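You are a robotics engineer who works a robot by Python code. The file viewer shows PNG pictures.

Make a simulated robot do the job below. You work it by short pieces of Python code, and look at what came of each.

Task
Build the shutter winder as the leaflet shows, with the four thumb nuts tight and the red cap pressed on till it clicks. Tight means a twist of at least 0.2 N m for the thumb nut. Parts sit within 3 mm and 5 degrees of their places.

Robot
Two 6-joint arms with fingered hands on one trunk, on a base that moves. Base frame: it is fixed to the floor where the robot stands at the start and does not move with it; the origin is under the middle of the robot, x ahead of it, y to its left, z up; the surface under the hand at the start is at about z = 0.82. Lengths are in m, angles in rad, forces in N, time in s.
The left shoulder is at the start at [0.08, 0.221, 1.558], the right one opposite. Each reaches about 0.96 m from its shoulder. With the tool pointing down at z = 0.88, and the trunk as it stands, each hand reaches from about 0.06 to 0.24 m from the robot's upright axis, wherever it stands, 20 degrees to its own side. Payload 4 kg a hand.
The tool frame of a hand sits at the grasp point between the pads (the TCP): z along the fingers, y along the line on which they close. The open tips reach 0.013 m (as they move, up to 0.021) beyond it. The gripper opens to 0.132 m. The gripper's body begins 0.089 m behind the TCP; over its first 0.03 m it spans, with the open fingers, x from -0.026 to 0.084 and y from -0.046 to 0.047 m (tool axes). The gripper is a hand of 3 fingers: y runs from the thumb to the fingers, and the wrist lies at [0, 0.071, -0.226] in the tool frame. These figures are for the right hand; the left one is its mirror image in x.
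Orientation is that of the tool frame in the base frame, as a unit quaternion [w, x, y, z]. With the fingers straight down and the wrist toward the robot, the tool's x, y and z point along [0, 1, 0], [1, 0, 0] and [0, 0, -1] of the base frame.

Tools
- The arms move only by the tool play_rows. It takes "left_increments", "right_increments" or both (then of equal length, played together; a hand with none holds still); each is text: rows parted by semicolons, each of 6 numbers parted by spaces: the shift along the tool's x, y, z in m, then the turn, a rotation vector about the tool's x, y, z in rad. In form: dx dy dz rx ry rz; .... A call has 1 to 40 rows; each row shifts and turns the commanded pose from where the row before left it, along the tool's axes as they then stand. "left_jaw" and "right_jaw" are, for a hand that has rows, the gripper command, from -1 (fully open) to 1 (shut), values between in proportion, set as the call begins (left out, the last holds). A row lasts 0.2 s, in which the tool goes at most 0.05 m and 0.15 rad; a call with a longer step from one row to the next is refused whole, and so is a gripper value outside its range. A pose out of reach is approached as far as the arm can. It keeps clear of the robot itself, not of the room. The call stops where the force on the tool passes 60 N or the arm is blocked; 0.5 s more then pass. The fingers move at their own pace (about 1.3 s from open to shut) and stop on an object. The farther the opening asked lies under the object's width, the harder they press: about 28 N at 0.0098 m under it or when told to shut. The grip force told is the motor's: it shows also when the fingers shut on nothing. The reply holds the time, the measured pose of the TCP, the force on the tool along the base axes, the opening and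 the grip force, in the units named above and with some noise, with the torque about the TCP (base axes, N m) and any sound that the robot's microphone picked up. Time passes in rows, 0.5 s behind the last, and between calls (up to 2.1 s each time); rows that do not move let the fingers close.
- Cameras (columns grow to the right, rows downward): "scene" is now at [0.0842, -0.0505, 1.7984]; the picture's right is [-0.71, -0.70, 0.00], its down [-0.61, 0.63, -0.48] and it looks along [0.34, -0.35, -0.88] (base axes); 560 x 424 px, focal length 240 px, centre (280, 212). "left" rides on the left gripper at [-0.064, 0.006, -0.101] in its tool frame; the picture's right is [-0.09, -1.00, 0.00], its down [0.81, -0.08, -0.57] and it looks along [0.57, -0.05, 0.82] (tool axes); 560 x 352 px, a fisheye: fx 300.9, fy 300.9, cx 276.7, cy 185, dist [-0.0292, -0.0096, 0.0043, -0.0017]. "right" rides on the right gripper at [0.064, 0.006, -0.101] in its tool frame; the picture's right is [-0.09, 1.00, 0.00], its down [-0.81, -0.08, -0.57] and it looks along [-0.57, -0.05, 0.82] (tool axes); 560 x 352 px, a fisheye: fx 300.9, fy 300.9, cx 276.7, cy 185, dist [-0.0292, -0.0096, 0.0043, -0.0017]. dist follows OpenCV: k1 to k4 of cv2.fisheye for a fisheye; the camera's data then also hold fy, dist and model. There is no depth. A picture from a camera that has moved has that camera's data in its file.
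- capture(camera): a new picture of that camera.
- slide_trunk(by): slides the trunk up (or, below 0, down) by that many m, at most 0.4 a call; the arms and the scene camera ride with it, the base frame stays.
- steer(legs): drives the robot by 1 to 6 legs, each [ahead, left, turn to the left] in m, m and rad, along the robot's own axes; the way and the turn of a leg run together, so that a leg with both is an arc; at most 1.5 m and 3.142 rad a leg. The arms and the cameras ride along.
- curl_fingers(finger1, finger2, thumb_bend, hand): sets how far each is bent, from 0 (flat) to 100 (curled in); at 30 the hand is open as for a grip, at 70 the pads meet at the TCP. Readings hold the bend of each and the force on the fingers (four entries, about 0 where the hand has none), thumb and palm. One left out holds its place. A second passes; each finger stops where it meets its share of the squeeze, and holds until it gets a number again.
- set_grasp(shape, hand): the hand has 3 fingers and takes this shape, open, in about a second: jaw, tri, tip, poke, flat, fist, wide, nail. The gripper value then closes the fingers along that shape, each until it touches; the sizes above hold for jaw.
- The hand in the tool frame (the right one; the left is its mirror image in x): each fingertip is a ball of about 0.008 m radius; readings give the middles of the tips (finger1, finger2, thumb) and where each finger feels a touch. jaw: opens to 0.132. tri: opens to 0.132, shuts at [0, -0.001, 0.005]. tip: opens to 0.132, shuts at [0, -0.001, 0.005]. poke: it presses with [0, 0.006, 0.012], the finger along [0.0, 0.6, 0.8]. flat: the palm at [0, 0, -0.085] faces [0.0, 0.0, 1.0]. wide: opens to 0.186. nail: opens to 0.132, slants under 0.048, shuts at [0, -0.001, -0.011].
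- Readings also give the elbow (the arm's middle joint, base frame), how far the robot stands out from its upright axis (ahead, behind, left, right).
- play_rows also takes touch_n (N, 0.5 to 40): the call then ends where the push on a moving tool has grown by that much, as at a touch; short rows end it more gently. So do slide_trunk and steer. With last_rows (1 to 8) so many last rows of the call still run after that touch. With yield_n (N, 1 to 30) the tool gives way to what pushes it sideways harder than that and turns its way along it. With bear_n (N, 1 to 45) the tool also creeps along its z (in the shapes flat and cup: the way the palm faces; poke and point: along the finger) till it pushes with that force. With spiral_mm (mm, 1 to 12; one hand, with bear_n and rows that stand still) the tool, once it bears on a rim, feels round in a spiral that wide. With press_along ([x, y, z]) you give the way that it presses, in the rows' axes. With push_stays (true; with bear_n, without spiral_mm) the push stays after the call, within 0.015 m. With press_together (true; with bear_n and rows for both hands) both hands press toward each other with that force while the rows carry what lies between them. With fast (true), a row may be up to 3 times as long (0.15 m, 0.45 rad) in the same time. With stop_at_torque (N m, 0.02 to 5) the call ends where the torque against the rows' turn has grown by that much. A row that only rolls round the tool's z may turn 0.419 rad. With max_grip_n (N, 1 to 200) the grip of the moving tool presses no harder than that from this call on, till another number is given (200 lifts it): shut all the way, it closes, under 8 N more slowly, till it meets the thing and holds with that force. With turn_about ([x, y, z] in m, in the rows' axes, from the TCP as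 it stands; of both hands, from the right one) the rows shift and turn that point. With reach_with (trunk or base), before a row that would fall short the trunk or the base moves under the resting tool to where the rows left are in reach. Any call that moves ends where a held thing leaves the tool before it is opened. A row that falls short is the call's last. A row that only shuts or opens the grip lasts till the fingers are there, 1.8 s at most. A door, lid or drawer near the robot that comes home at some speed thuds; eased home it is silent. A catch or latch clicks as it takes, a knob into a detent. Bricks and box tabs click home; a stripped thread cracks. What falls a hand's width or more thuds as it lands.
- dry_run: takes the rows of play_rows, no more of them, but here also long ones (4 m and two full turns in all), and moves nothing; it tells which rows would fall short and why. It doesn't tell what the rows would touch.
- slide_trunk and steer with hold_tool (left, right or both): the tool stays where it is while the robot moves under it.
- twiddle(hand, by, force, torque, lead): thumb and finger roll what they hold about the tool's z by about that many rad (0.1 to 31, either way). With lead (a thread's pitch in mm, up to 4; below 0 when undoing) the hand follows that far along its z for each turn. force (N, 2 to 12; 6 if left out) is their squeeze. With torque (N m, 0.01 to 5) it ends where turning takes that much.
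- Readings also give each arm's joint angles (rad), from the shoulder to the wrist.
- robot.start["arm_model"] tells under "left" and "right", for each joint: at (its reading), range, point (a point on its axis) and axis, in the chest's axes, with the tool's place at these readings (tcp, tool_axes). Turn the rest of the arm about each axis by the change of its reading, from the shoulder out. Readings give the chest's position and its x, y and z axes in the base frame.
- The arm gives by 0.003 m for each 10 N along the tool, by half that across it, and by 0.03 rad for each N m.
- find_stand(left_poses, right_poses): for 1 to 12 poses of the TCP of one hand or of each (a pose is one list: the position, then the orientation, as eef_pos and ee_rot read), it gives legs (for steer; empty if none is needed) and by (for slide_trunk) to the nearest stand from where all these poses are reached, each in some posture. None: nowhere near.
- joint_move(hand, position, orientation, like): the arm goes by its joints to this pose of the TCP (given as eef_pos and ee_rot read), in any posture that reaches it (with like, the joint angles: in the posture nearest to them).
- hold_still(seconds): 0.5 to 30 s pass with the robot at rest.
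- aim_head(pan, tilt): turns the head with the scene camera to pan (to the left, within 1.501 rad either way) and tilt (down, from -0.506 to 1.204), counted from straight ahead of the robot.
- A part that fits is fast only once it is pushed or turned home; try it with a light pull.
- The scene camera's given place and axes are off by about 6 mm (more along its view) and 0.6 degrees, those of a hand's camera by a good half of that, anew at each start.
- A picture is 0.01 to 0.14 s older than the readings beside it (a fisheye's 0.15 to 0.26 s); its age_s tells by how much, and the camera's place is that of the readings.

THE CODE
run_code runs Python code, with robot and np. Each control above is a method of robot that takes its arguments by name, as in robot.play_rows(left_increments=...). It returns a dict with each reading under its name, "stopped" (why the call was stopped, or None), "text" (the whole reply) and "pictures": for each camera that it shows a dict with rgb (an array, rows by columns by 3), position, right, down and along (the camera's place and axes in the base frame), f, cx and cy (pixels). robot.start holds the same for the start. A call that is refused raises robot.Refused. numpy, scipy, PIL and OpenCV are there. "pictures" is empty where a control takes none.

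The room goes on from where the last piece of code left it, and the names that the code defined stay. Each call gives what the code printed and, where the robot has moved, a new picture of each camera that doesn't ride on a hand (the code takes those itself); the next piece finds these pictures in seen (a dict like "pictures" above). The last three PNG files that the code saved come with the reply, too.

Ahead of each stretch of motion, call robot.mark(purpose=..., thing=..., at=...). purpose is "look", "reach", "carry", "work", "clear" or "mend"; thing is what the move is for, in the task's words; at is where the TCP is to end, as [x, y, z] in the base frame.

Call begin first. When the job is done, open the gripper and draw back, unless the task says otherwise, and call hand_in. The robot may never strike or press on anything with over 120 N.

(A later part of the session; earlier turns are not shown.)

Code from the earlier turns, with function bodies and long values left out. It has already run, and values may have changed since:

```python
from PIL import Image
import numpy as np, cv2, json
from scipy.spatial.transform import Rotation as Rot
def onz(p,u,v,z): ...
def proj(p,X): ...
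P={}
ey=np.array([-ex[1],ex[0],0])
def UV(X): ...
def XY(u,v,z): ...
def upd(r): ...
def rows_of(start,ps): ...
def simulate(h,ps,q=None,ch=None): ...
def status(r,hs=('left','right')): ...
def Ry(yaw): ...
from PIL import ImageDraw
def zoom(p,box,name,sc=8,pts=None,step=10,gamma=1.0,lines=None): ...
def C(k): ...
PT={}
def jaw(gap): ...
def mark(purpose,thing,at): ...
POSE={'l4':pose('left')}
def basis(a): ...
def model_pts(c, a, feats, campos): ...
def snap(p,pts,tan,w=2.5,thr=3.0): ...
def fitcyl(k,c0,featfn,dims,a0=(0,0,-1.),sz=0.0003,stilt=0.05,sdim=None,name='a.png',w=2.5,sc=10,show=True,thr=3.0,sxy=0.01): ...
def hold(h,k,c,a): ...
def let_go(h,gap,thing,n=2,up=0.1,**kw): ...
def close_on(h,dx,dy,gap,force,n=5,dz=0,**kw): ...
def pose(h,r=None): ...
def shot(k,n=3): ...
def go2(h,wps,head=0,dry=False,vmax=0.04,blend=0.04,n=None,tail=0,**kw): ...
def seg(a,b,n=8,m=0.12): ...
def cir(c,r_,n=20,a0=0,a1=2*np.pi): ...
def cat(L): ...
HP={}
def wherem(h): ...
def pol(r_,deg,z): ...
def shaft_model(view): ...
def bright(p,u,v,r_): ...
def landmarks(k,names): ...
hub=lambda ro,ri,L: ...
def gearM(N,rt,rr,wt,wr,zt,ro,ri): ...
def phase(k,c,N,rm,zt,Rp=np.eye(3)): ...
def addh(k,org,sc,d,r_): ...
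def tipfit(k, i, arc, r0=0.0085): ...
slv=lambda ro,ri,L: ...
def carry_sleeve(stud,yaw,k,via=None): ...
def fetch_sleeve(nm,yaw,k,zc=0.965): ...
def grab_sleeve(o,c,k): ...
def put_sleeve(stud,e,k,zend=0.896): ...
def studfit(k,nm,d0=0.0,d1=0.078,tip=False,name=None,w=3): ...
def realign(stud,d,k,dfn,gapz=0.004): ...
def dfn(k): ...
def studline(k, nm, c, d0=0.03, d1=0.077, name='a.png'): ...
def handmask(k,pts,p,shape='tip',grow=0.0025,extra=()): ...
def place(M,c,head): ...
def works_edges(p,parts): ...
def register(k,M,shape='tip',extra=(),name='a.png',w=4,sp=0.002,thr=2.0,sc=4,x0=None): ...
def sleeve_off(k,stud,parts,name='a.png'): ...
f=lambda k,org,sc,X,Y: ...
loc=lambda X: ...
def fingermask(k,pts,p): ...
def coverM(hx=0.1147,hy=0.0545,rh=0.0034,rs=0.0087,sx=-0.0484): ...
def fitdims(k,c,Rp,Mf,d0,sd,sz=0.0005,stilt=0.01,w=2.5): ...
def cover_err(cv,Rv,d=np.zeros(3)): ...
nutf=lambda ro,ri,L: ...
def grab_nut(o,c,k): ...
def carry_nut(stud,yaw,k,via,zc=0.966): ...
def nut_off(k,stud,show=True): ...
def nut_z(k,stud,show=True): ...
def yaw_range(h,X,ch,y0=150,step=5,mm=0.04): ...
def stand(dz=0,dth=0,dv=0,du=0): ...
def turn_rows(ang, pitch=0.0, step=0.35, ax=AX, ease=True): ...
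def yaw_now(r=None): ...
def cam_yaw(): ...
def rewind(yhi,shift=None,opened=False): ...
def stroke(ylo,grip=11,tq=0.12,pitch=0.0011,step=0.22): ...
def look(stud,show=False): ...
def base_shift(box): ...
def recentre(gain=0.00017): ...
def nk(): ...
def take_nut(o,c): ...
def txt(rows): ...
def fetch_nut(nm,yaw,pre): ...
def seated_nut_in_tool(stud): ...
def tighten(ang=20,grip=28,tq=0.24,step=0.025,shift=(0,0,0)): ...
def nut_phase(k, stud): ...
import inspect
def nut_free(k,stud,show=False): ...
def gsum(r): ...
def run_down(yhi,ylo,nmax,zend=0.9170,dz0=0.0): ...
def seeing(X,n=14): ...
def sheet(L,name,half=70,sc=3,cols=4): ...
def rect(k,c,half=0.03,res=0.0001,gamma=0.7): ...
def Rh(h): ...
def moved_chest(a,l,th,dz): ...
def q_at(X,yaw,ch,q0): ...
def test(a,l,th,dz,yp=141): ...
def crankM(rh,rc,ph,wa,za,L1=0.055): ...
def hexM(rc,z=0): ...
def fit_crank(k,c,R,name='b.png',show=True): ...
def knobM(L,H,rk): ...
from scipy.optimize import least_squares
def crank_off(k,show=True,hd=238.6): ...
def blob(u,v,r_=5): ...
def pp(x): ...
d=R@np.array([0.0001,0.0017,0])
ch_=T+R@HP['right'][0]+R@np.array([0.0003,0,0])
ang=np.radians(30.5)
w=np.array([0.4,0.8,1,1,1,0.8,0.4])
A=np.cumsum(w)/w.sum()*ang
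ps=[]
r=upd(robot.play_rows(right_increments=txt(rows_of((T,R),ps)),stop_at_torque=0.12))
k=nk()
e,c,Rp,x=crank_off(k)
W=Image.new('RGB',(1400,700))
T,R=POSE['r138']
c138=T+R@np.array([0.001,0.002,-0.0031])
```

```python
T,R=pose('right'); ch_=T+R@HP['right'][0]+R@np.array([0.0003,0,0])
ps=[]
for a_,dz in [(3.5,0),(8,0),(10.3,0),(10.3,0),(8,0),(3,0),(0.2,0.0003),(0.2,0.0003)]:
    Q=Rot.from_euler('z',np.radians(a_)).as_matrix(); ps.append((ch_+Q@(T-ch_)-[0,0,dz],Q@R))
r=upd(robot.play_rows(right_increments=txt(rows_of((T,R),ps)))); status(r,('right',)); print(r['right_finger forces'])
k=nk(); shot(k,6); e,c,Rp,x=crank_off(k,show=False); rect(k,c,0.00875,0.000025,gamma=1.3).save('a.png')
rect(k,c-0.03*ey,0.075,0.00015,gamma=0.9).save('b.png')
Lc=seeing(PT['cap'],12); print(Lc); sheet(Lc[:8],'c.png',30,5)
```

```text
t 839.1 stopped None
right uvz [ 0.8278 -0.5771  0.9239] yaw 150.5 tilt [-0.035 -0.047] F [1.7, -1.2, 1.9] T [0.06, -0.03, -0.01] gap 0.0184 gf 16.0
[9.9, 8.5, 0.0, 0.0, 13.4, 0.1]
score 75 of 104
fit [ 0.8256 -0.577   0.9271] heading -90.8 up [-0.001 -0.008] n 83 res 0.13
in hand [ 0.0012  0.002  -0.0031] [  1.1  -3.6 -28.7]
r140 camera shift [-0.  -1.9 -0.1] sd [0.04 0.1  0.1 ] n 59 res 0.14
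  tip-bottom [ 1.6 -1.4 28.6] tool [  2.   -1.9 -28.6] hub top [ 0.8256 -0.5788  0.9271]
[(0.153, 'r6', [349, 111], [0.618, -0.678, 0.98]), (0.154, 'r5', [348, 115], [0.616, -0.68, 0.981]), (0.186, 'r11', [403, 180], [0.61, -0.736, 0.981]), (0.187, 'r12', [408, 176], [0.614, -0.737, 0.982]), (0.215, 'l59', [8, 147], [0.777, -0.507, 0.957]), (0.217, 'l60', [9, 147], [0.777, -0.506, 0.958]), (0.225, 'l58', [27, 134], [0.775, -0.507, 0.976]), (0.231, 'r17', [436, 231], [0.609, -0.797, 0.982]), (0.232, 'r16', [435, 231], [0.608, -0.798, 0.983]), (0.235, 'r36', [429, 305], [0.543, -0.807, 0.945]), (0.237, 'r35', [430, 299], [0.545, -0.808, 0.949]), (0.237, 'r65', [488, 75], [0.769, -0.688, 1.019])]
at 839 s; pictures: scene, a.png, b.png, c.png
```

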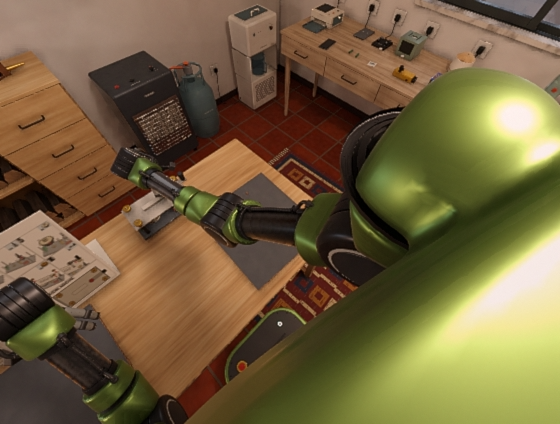

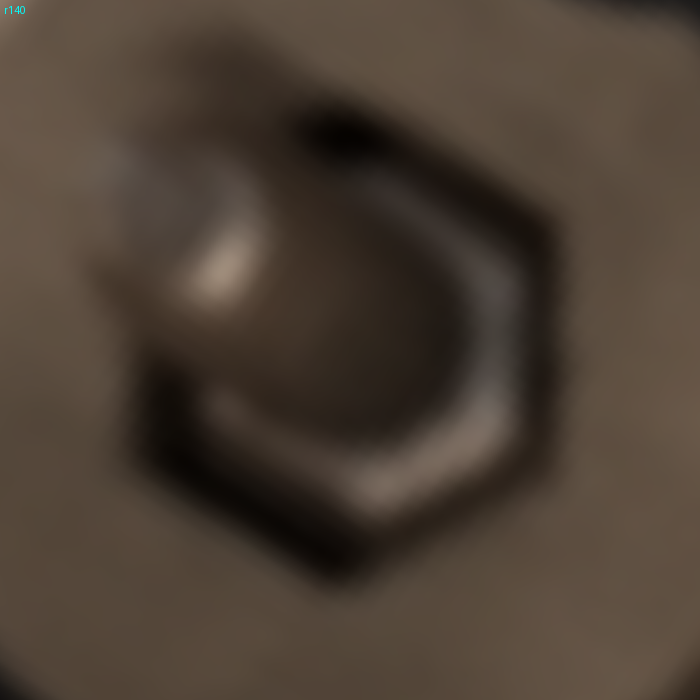

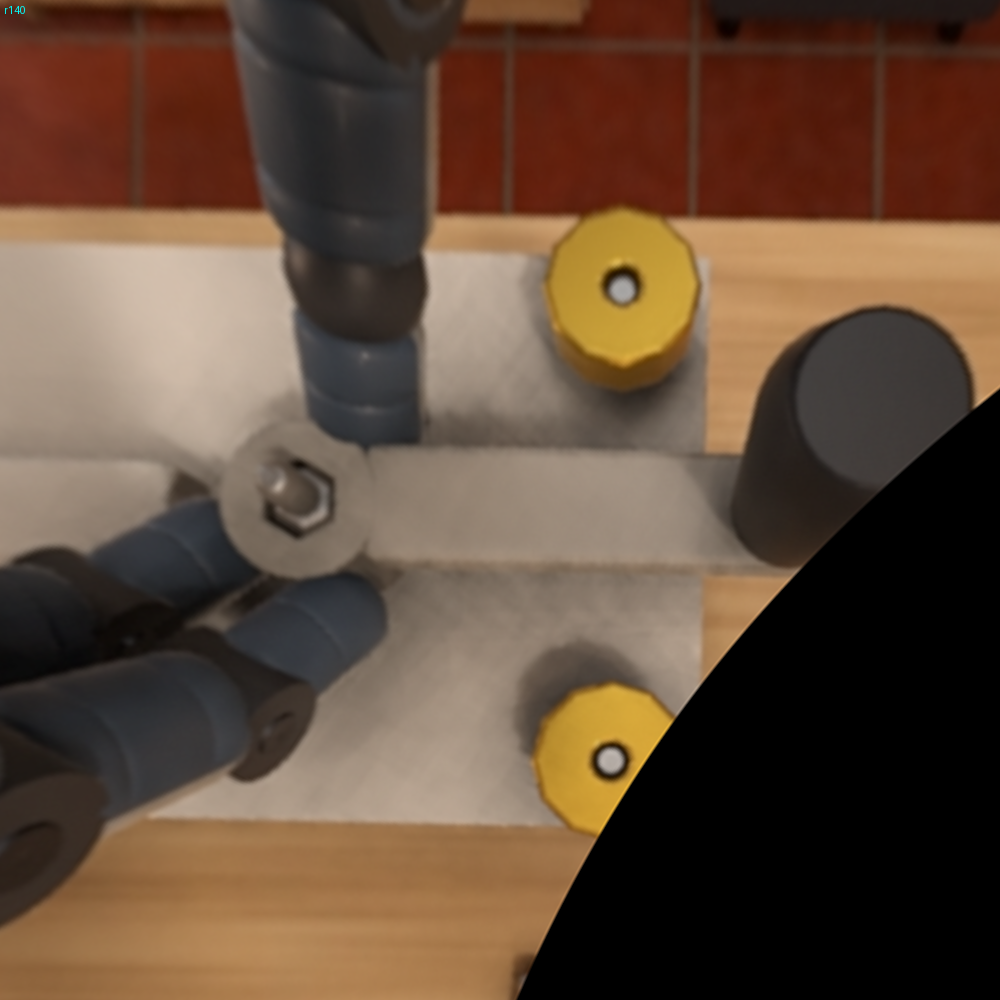

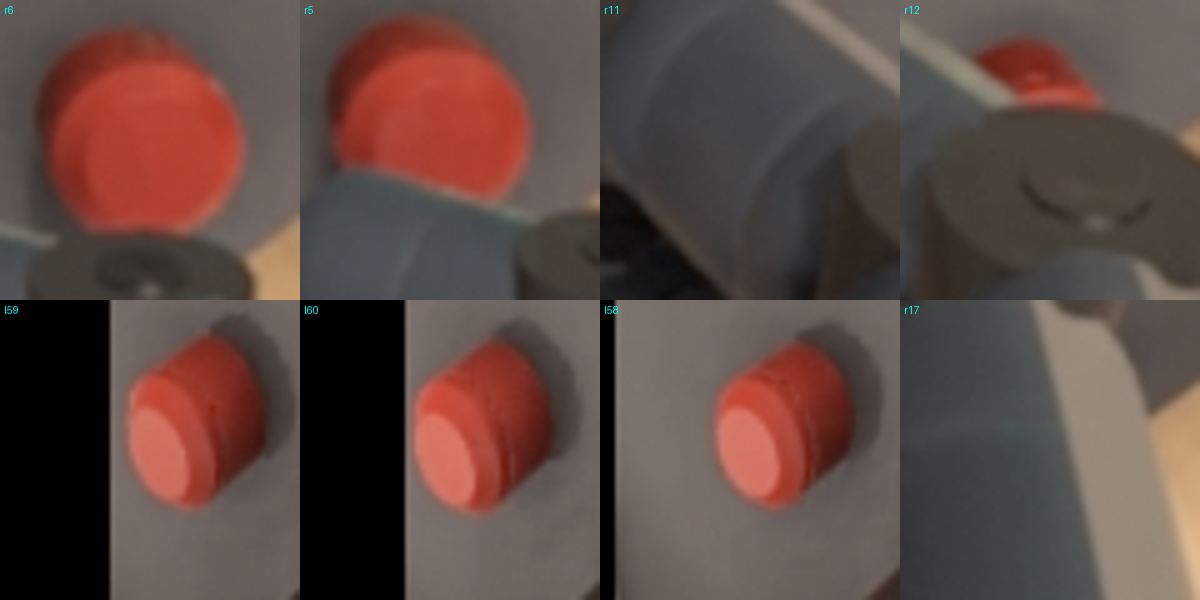

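```python
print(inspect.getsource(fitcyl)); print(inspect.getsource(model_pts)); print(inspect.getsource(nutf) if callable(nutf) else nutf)
def capM(cam_dir,rt,rc,hc,H):
    a0=np.arctan2(cam_dir[1],cam_dir[0])
    L=[cir((0,0,0),rt,20),cir((0,0,-H),rc,12,a0-1.35,a0+1.45)]
    for s_ in (-1,1):
        b=a0+s_*np.pi/2; L.append(seg((rc*np.cos(b),rc*np.sin(b),-hc-0.001),(rc*np.cos(b),rc*np.sin(b),-H+0.001),6,0))
    L.append(cir((0,0,-hc),rc,12,a0+1.7,a0+2*np.pi-1.6))
    return cat(L)
W=Image.new('RGB',(1500,1000))
for i,(kk,uv) in enumerate([('l58',(27,134)),('l60',(9,147)),('r6',(349,111)),('r65',(488,75)),('r110',(535,73)),('r108',(513,295))]):
    u,v=uv; im=Image.fromarray(np.uint8(np.clip(np.asarray(P[kk]['rgb'],float),0,255))).crop((u-25,v-25,u+25,v+25)).resize((500,500),Image.BICUBIC); W.paste(im,(i%3*500,i//3*500))
W.save('a.png')
```

```text
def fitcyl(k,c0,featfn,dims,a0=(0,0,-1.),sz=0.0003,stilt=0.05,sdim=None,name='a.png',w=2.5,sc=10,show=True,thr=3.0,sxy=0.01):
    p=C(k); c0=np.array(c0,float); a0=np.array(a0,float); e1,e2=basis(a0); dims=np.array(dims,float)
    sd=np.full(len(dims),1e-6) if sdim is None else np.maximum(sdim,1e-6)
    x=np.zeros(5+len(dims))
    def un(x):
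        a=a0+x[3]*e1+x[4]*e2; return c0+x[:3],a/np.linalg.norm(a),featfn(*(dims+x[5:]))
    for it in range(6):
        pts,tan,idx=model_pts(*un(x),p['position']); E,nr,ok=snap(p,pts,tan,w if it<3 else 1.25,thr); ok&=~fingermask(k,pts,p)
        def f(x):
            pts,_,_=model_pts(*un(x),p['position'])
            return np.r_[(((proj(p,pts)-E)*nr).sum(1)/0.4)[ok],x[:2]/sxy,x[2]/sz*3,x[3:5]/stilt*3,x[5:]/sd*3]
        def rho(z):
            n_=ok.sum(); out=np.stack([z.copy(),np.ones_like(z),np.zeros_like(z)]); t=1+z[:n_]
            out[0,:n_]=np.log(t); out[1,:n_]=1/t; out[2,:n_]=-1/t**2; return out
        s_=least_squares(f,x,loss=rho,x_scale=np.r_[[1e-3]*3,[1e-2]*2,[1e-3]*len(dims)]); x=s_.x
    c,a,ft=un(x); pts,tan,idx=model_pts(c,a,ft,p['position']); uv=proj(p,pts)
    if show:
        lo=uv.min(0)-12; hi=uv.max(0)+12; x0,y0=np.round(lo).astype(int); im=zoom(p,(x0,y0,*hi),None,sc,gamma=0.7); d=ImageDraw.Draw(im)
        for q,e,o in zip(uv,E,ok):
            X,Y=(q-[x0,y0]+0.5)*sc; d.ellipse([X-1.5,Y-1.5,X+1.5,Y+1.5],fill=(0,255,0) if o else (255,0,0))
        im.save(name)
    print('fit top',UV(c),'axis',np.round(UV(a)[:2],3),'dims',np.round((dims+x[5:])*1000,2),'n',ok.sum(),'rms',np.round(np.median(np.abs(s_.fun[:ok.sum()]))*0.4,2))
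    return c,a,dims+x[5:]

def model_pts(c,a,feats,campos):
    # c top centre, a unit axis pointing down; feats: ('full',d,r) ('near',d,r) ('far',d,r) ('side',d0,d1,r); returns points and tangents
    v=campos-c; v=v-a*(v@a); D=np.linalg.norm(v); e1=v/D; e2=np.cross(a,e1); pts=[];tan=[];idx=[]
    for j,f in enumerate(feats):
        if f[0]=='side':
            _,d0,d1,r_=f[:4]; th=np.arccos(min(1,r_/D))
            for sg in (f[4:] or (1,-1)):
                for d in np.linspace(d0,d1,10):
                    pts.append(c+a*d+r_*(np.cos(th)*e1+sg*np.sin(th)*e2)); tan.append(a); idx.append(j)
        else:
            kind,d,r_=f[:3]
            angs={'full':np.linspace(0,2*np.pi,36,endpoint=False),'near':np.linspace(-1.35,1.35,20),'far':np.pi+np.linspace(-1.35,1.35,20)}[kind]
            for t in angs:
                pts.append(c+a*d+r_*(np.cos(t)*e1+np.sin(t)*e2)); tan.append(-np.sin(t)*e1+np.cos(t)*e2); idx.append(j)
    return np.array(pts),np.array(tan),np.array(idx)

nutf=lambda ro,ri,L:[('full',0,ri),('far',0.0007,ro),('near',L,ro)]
at 839 s; pictures: a.png
```

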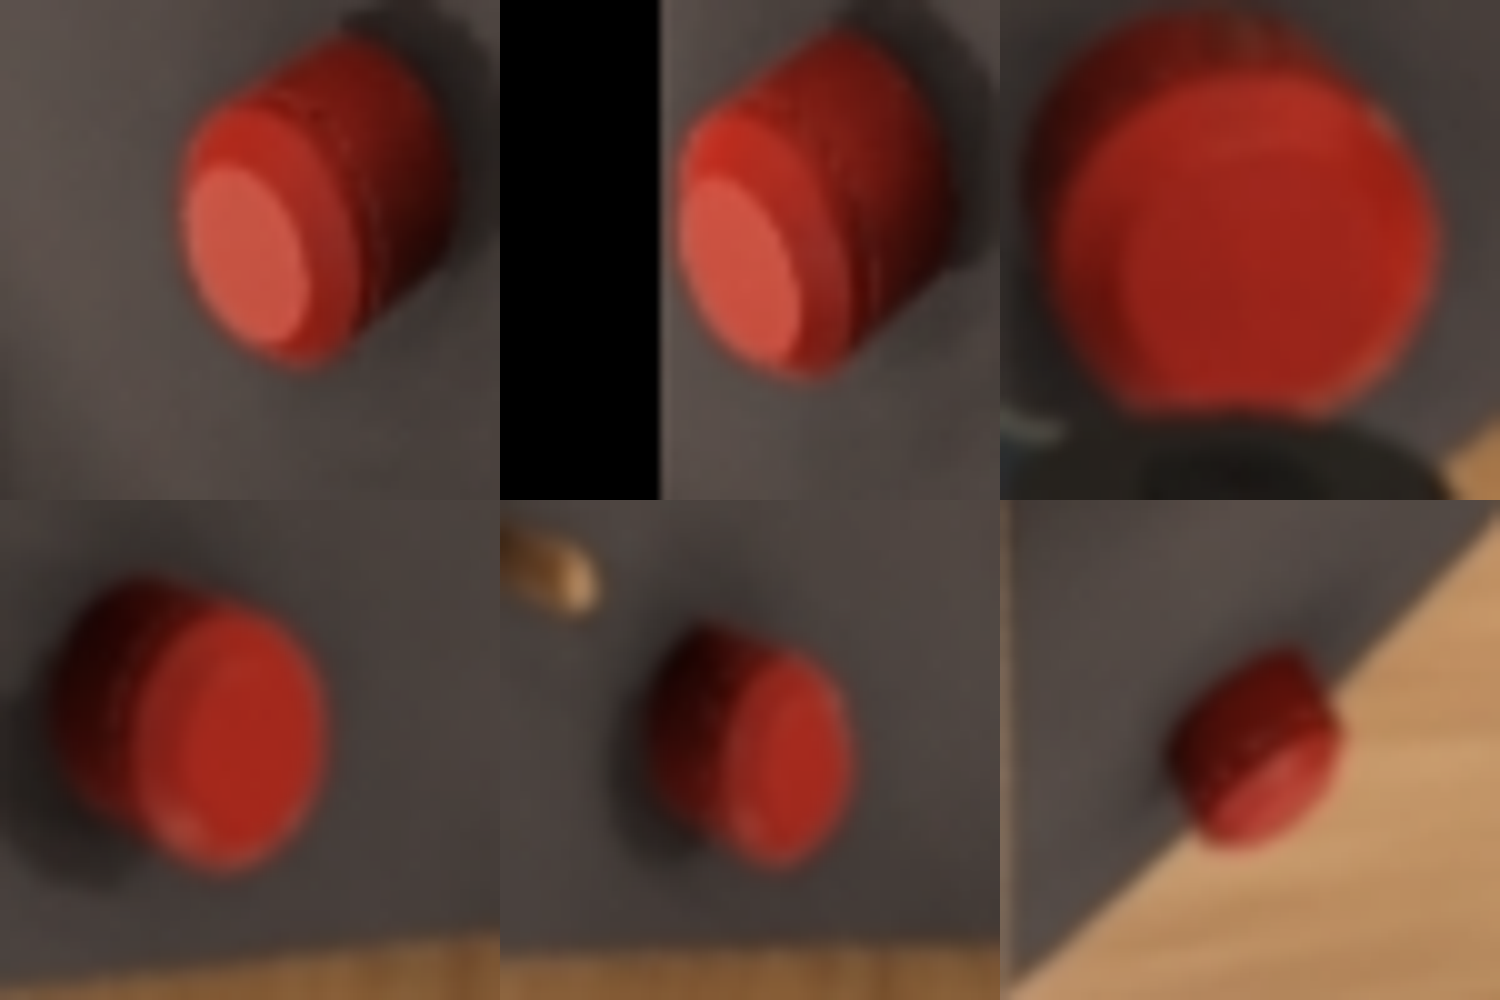

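```python
capf=lambda rc,rt,hc,H:[('full',0,rt),('full',hc,rc),('near',H,rc),('side',hc+0.001,H-0.001,rc)]
dC=np.array([0.01,0.0066,0.0025,0.015])
for kk,uv,nm in [('l58',(26.3,134.5),'a.png'),('l60',(8,148.5),'c.png'),('r6',(349.3,113.5),'b.png'),('r65',(488.5,74),'c.png')]:
    for z in (0.8425,):
        c_,a_,dd=fitcyl(kk,onz(C(kk),*uv,z),capf,dC,sz=0.0002,stilt=0.001,sdim=[0.002,0.002,0.002,0.004],w=2.5,name=nm,sc=14,thr=1.5)
```

```text
fit top [ 0.6318 -0.6147  0.8425] axis [-0. -0.] dims [ 9.79  6.77  2.8  14.57] n 112 rms 0.16
fit top [ 0.6305 -0.6157  0.8425] axis [-0. -0.] dims [ 9.8   6.95  2.98 14.81] n 97 rms 0.16
fit top [ 0.6315 -0.6148  0.8425] axis [-0.  0.] dims [10.05  7.    2.72 13.79] n 87 rms 0.17
fit top [ 0.6326 -0.6162  0.8425] axis [0. 0.] dims [10.    7.45  3.05 13.94] n 101 rms 0.14
at 839 s; pictures: a.png, b.png, c.png
```

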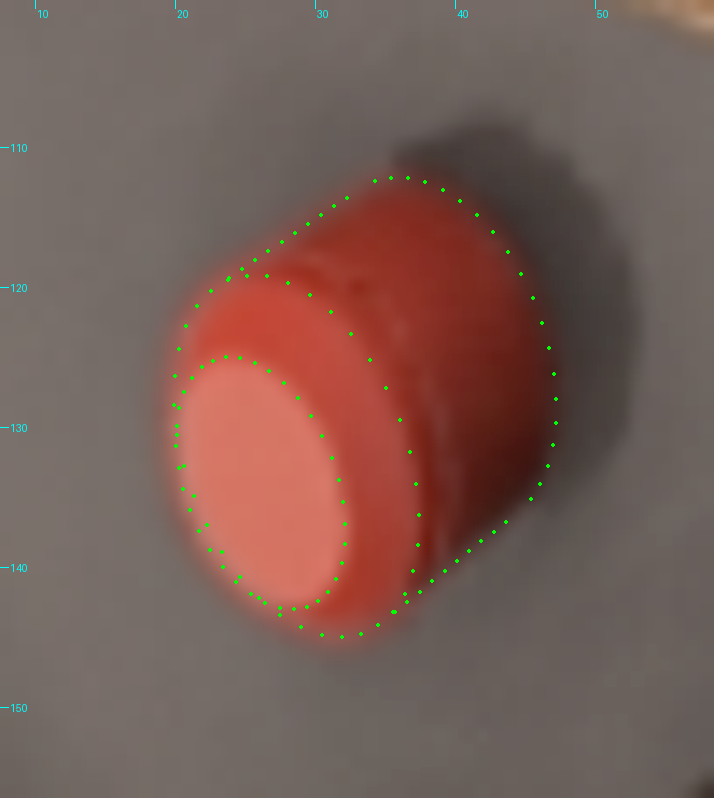

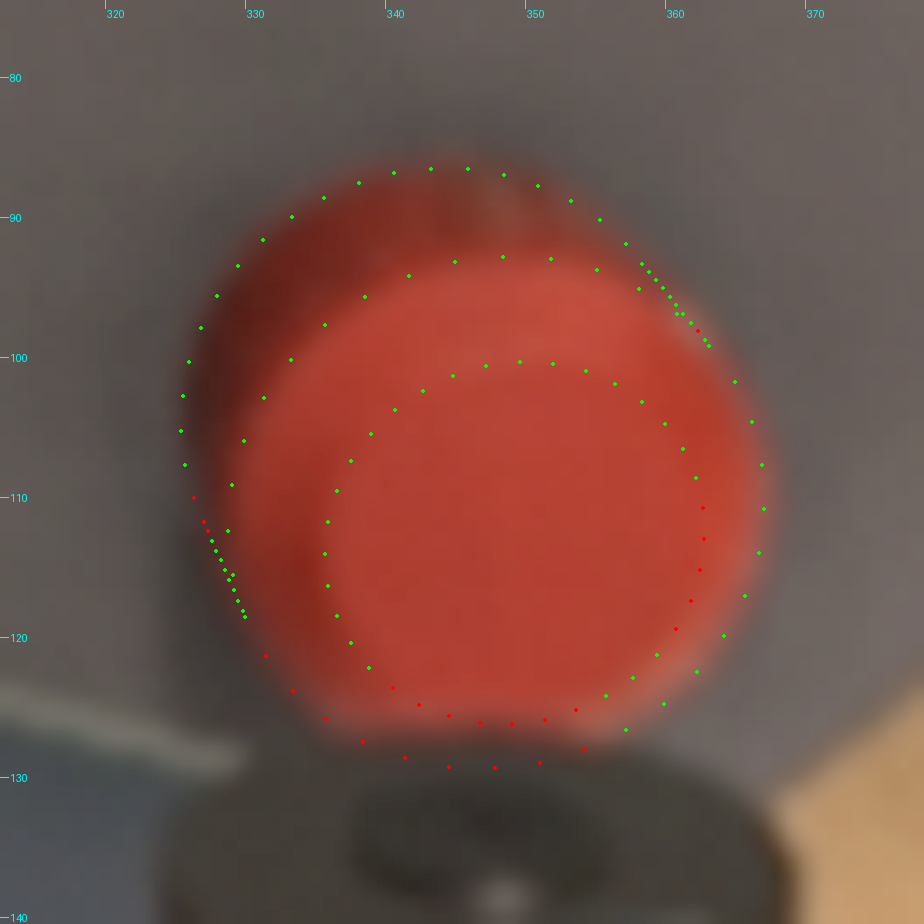

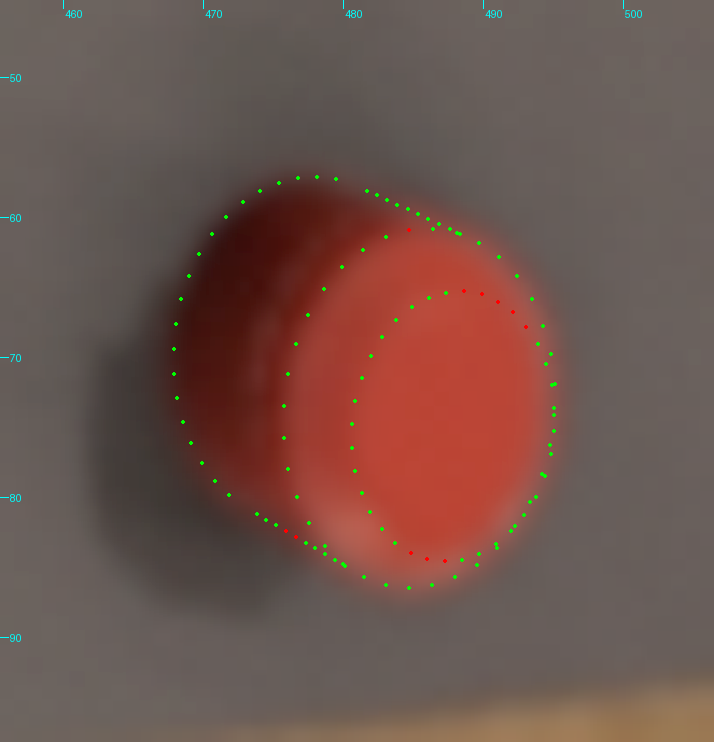

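```python
dC=np.array([0.01,0.007,0.003,0.0146]); PT['cap']=XY(0.6315,-0.615,0.8425)
r=let_go('right',0.031,'crank',n=1,up=0.04); print(r['right_ft_force'])
assert max(r['right_finger forces'])<2
k=nk(); shot(k); KREL=k
T,R=pose('right'); Rk=Ry(116); Tk=np.r_[PT['cap'][:2],0.8485]-Rk@np.array([0,0.002,0])
wps=[(np.r_[T[:2],0.966],R),(XY(0.72,-0.595,0.955),Ry(132)),(np.r_[Tk[:2],0.89],Rk),(Tk,Rk)]
go2('right',wps,dry=True,blend=0.02)
mark('reach','red cap',Tk-[0,0,0.0055])
r=go2('right',wps,blend=0.02,tail=3,right_jaw=jaw(0.036))
k=nk(); shot(k); zoom(P[k],(0,0,560,352),'a.png',2,gamma=0.8); print(proj(C(k),PT['cap']))
zoom(P[KREL],(0,0,560,352),'c.png',2,gamma=0.8)
```

```text
released 840.5 0.0303 [0.1, 0.0, 0.0, 0.0, 0.0, 0.0]
[-0.3, -0.1, -0.2]
10 maxerr 0.0000 minmargin 0.38(end 0.46) elbow zmin 1.064 qend [-0.26  0.18  0.    1.53 -0.67 -1.55 -1.82] every row is in reach
t 843.9 stopped None
right uvz [ 0.6339 -0.6167  0.8485] yaw 116.0 tilt [-0.005 -0.004] F [-0.4, -0.4, -0.1] T [-0.02, 0.0, 0.02] gap 0.0352 gf 0.2
  err mm [1.5 0.1 0. ] maxerr 0.0000 minmargin 0.38(end 0.46) elbow zmin 1.064 qend [-0.26  0.18  0.    1.53 -0.67 -1.55 -1.82]
[[277.1186 162.7059]]
at 844 s; pictures: scene, a.png, c.png
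```

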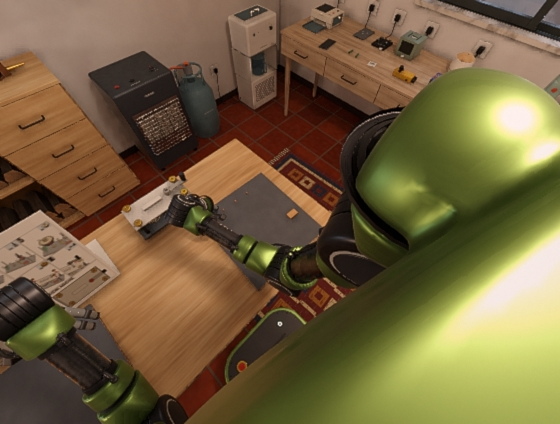

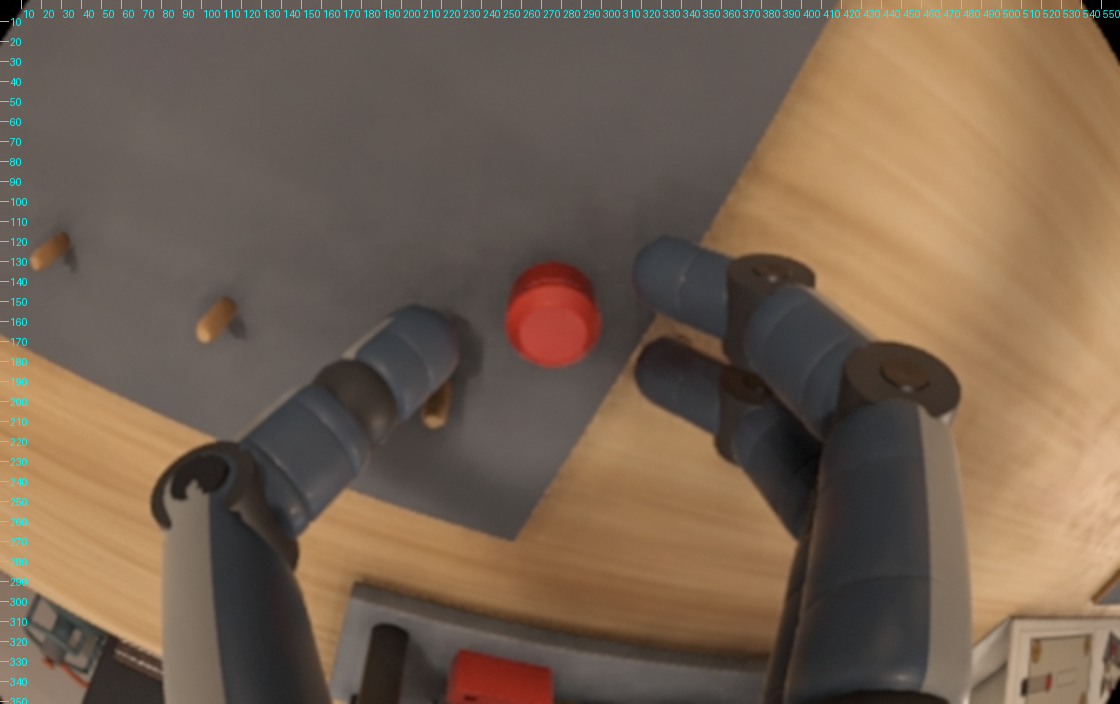

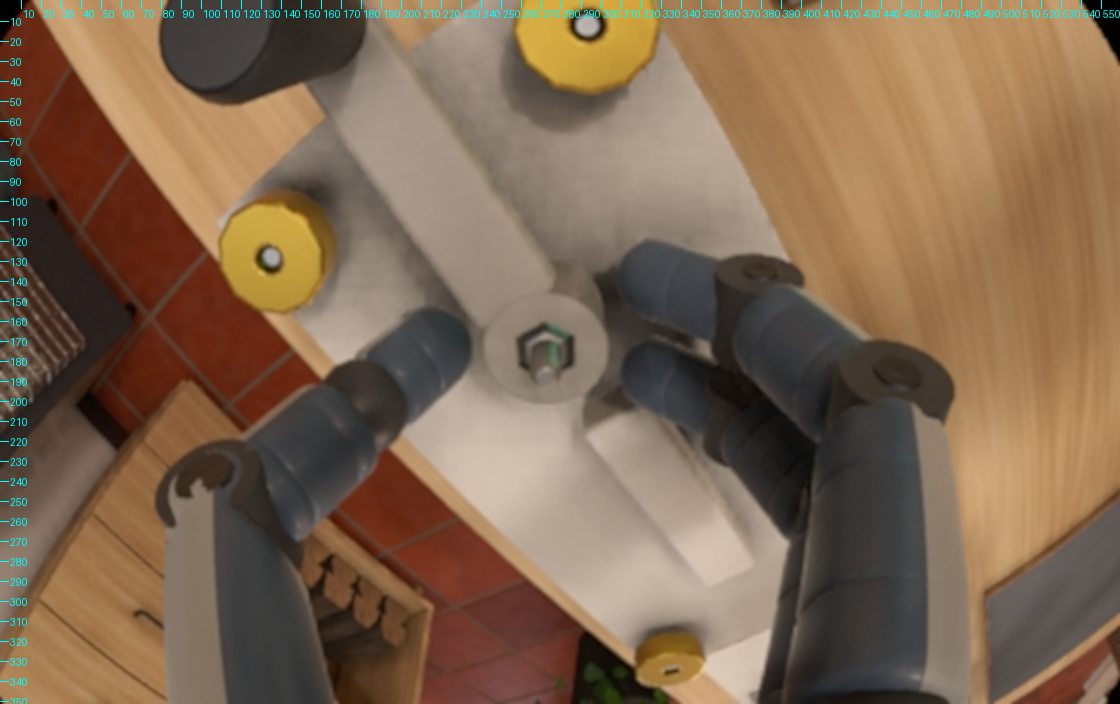

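```python
Th,Rh_=POSE[KREL]
cR,RR=fit_crank(KREL,onz(C(KREL),272.8,174,Th[2]+0.003),Rh(-91)@Rot.from_euler('y',0.06).as_matrix(),name='c.png')
print('crank tilt deg',np.degrees(np.arccos(RR[2,2])))
c,a,dd=fitcyl(k,onz(C(k),276.2,166,0.8425),capf,dC,sz=0.0002,stilt=0.001,sdim=[0.001,0.001,0.001,0.002],w=4,name='b.png',sc=12,thr=1.5)
T,R=POSE[k]; o=R.T@(c-T); print('in tool',o*1000, 'peg in tool',R.T@(np.r_[PT['k1'][:2],0.84]-T)*1000)
```

```text
score 75 of 104
fit [ 0.8247 -0.5789  0.9277] heading -92.6 up [-0.002 -0.066] n 84 res 0.2
crank tilt deg 3.8121124719471466
fit top [ 0.6342 -0.6145  0.8425] axis [ 0. -0.] dims [10.09  7.37  4.   15.25] n 101 rms 0.22
in tool [-1.2698  1.8808  5.9834] peg in tool [-19.3882 -27.819    8.5803]
at 844 s; pictures: c.png, b.png
```

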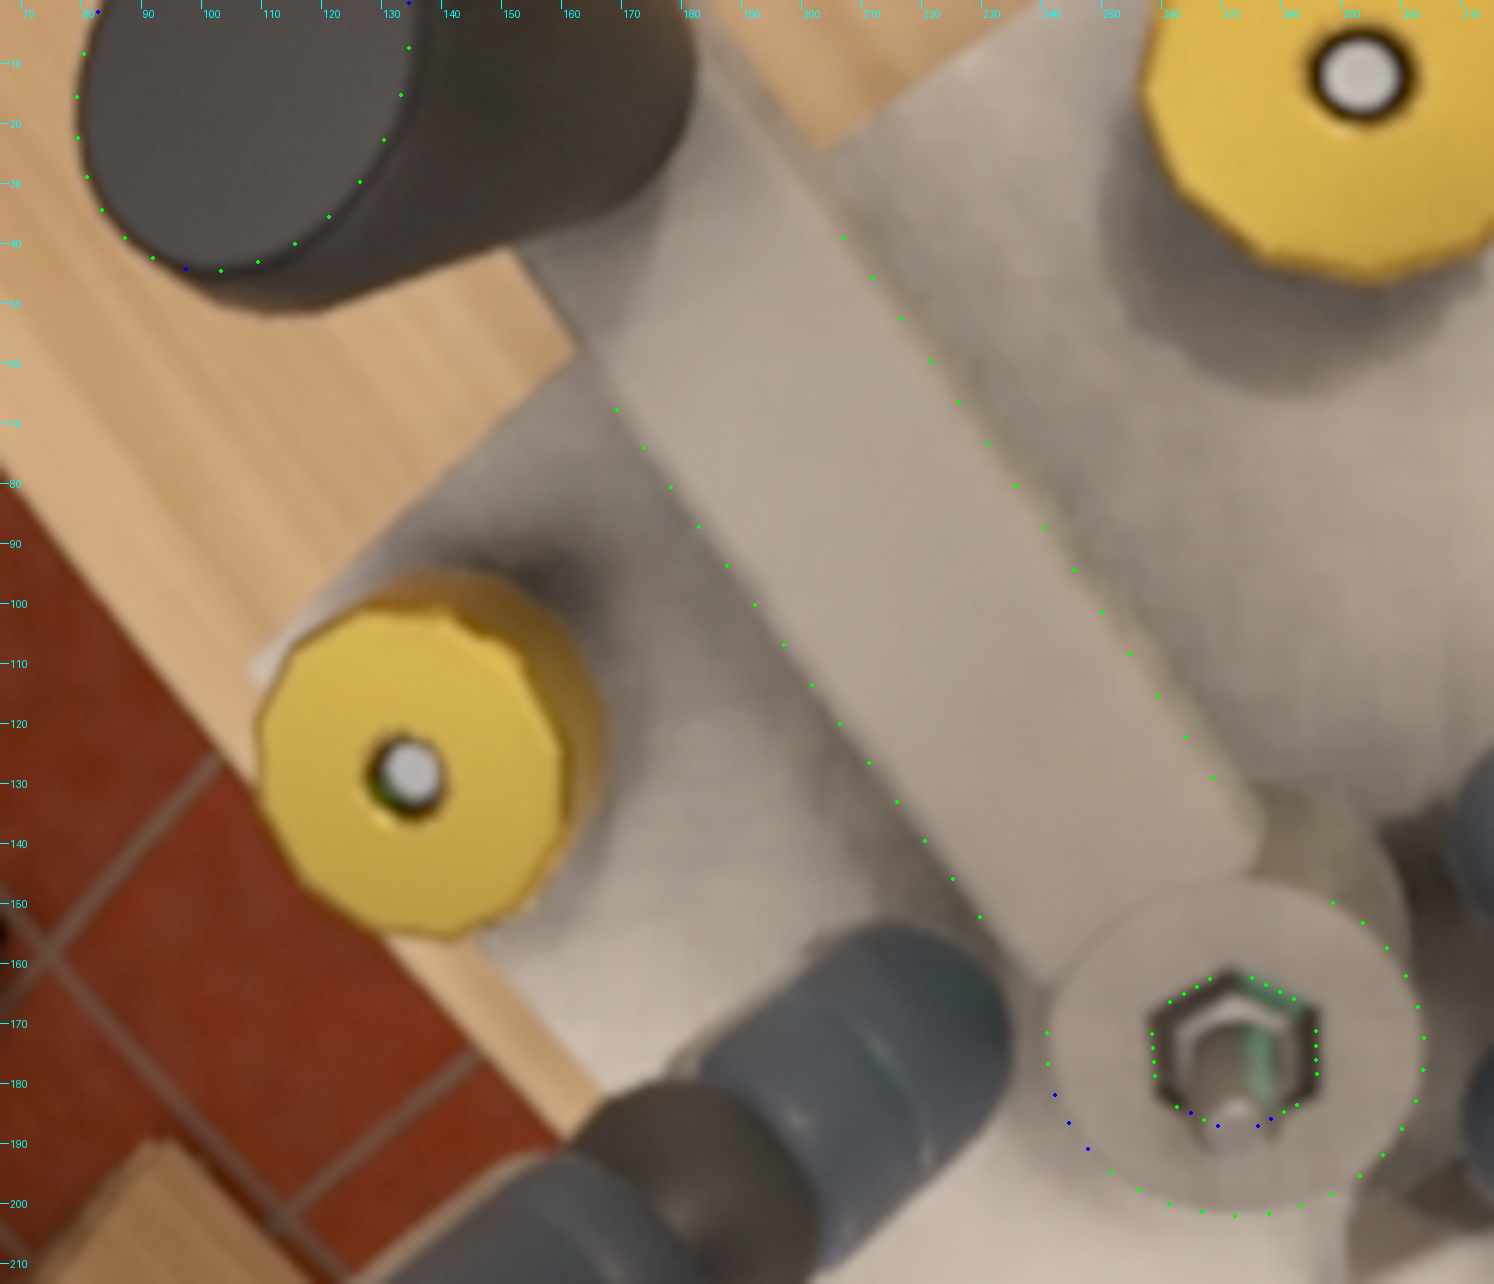

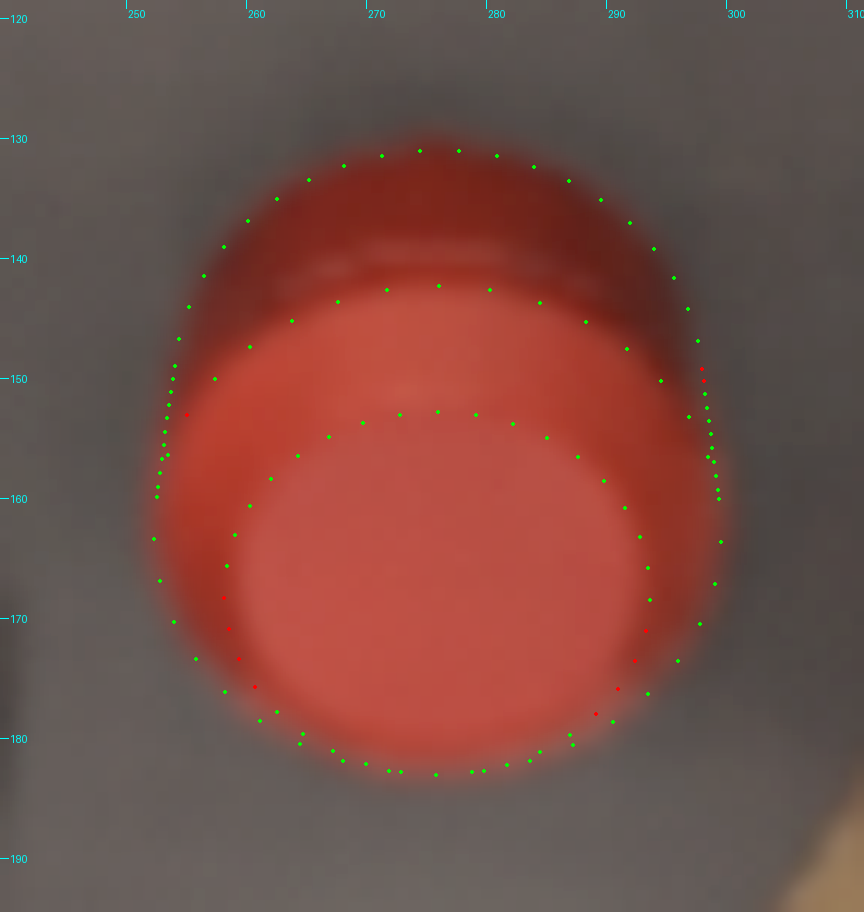

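```python
capf=lambda rc,rt,hc,H:[('near',0,rt),('full',hc,rc),('near',H,rc),('side',hc+0.001,H-0.001,rc)]
c,a,dC=fitcyl(k,c,capf,np.array([0.0101,0.007,0.003,0.0146]),sz=0.0002,stilt=0.001,sdim=[0.001,0.0003,0.001,0.002],w=3,name='c.png',sc=12,thr=1.5); KCAP=k
T,R=POSE[k]; o=R.T@(c-T); print('in tool',o*1000)
rows=[np.array([o[0]+0.0005,o[1]-0.0028,0.002,0,0,0])]+[np.array([0,0,0.0014,0,0,0])]*3
r=upd(robot.play_rows(right_increments=txt(rows),touch_n=1.5)); status(r,('right',))
r=close_on('right',0,0,0.005,14,n=4); print('sum',gsum(r))
k=nk(); shot(k); c,a,_=fitcyl(k,c,capf,dC,sz=0.001,stilt=0.1,w=4,name='b.png',thr=1.5,sc=12); hold('right',k,c,a); zoom(P[k],(180,90,380,250),'a.png',5,gamma=0.8)
```

```text
fit top [ 0.6337 -0.6146  0.8425] axis [ 0. -0.] dims [10.01  7.01  3.2  14.35] n 93 rms 0.23
in tool [-0.7519  1.9526  5.9848]
t 845.1 stopped None
right uvz [ 0.6336 -0.6174  0.8441] yaw 116.0 tilt [-0.005 -0.004] F [-0.3, -0.3, 0.7] T [-0.01, 0.0, -0.02] gap 0.0352 gf 0.0
t 846.6 stopped None
right uvz [ 0.6337 -0.6173  0.844 ] yaw 116.0 tilt [-0.005 -0.004] F [-0.1, 0.2, 0.0] T [0.0, 0.03, 0.01] gap 0.0127 gf 9.9
[[0.0114, 0.0151, 0.0053], [-0.0121, 0.0112, 0.0045], [-0.0004, -0.0127, 0.003]] [[0.0084, 0.0118, 0.0046], [-0.0059, 0.007, 0.0029], [0.0015, -0.0066, 0.0032]] [6.3, 2.1, 0.1, 0.1, 8.0, 0.1]
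sum 25.849999999999998
fit top [ 0.6319 -0.6148  0.8428] axis [ 0.023 -0.007] dims [10.01  7.01  3.2  14.35] n 35 rms 0.25
in hand (array([0.0005, 0.0031, 0.0012]), array([-0.0204, -0.0116,  0.9997]))
at 847 s; pictures: scene, c.png, b.png, a.png
```

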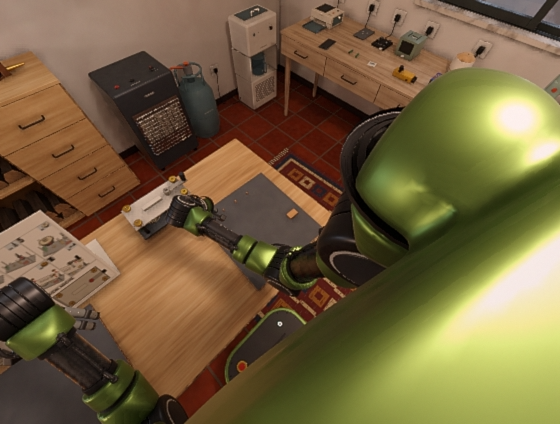

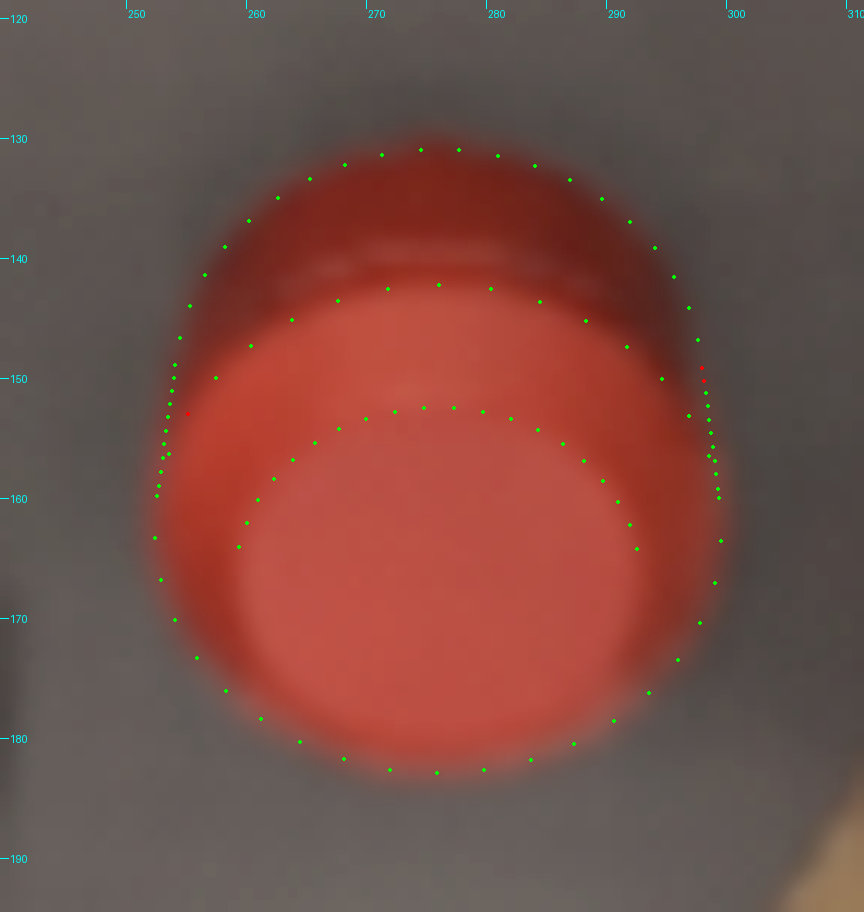

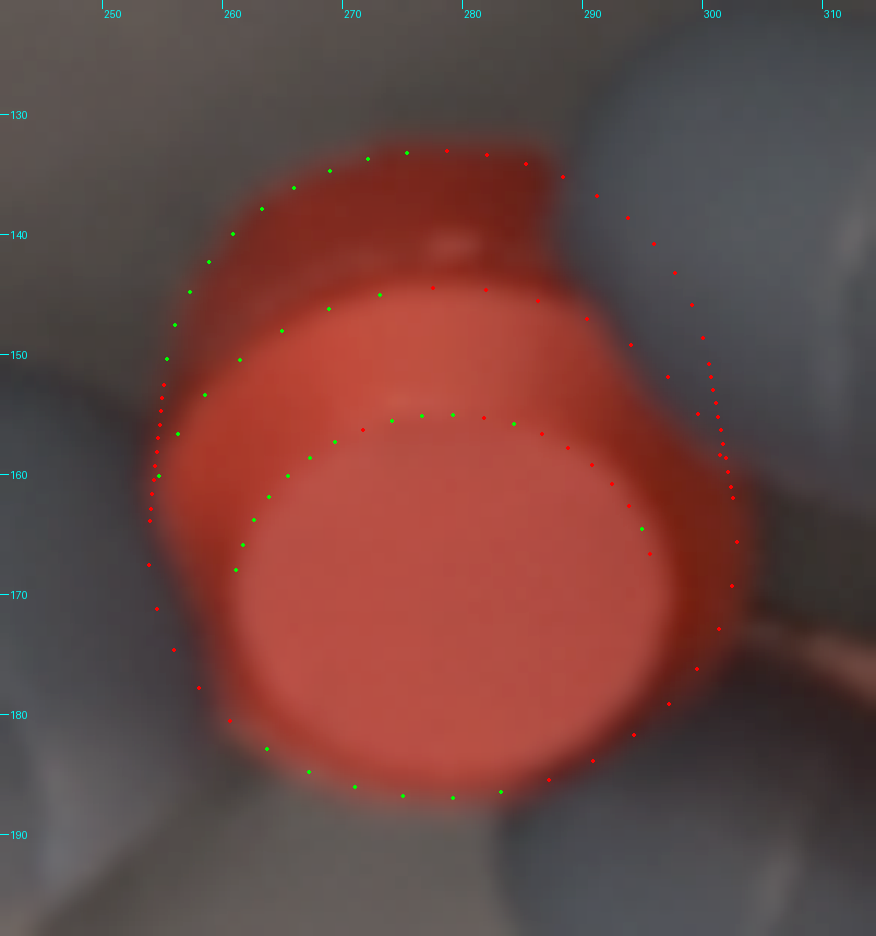

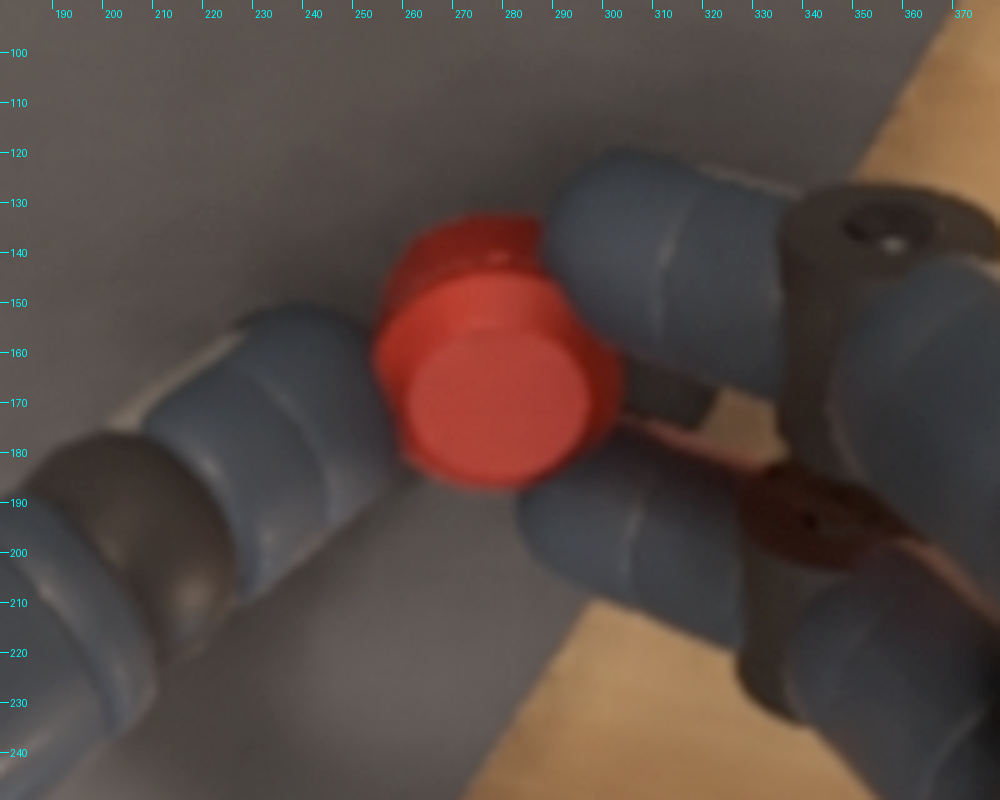

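```python
def cap_fit(k,c0,a0,dims=None,name='b.png',sz=0.01,stilt=0.1,free=False,fingers=True):
    p=C(k); dims=dC if dims is None else dims; a0=np.array(a0,float); e1,e2=basis(a0); x=np.zeros(9); rgb=np.asarray(P[k]['rgb'],np.float32)
    red=(rgb[...,0]-0.5*(rgb[...,1]+rgb[...,2]))/(rgb.sum(2)+30)
    ft=lambda rc,rt,hc,H:[('full',0,rt),('full',hc,rc),('near',H,rc),('side',hc+0.001,H-0.001,rc)]
    def un(x):
        a=a0+x[3]*e1+x[4]*e2; return c0+x[:3],a/np.linalg.norm(a),ft(*(dims+x[5:]))
    for it in range(8):
        pts,tan,idx=model_pts(*un(x),p['position']); E,nr,ok=snap(p,pts,tan,3 if it<3 else 1.25,1.0); uv=proj(p,pts)
        c,a,_=un(x); v=p['position']-c; v-=a*(v@a); v/=np.linalg.norm(v); rad=pts-c; rad-=np.outer(rad@a,a); rad/=np.linalg.norm(rad,axis=1)[:,None]; cs_=rad@v
        ok&=~((idx==0)&(cs_<-0.45))
        if fingers:
            u_,v_=uv.T
            ok&=~((u_>285.5)&(v_<160)&(idx>0))&~((u_<262)&(v_>151)&(idx>0))&~((u_>282)&(v_>173)&(idx>0))
        f=lambda x:np.r_[(((proj(p,model_pts(*un(x),p['position'])[0])-E)*nr).sum(1)/0.3)[ok],x[:2]/0.02,x[2]/sz*3,x[3:5]/stilt*3,x[5:]/(1e-3 if free else 1e-6)*3]
        s_=least_squares(f,x,loss='soft_l1',x_scale=np.r_[[1e-3]*3,[1e-2]*2,[1e-3]*4]); x=s_.x
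    c,a,ft_=un(x); uv=proj(p,model_pts(c,a,ft_,p['position'])[0]); lo=np.round(uv.min(0)-10).astype(int); hi=uv.max(0)+10
    if name:
        im=zoom(p,(*lo,*hi),None,12,gamma=0.7); d=ImageDraw.Draw(im)
        for q,o_ in zip(uv,ok): X_,Y_=(q-lo+0.5)*12; d.ellipse([X_-1.5,Y_-1.5,X_+1.5,Y_+1.5],fill=(0,255,0) if o_ else (0,0,255))
        im.save(name)
    T,R=POSE[k]; sd=np.sqrt(np.diag(np.linalg.inv(s_.jac.T@s_.jac)))
    print(k,'cap top in tool',np.round(R.T@(c-T)*1000,1),'axis',np.round(R.T@a,3),'bottom',np.round(R.T@(c+a*dims[3]-T)*1000,1),'dims',np.round((dims+x[5:])*1000,2),'n',ok.sum(),'res %.2f'%(np.median(np.abs(s_.fun[:ok.sum()]))*0.3),'sd',np.round(sd[:5]*1000,1)); return c,a,dims+x[5:]
c0_,_,dC=cap_fit(KCAP,XY(0.6337,-0.6146,0.8425),(0,0,-1.),sz=0.0001,stilt=0.001,free=True,fingers=False,name='c.png')
c,a,_=cap_fit(k,onz(C(k),279,170,0.845),(0,0,-1.)); hold('right',k,c,a)
```

```text
r142 cap top in tool [-0.7  2.   6. ] axis [-0.003  0.005  1.   ] bottom [-0.8  2.  20.3] dims [10.    6.95  3.16 14.29] n 96 res 0.21 sd [0.1 0.  0.  0.3 0.3]
r143 cap top in tool [ 2.3  3.5 -1.8] axis [-0.022 -0.003  1.   ] bottom [ 2.   3.4 12.4] dims [10.    6.95  3.16 14.29] n 51 res 0.20 sd [0.2 0.1 0.3 6.7 6.5]
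in hand (array([ 0.0023,  0.0035, -0.0018]), array([-0.022 , -0.0028,  0.9998]))
at 847 s; pictures: c.png, b.png
```

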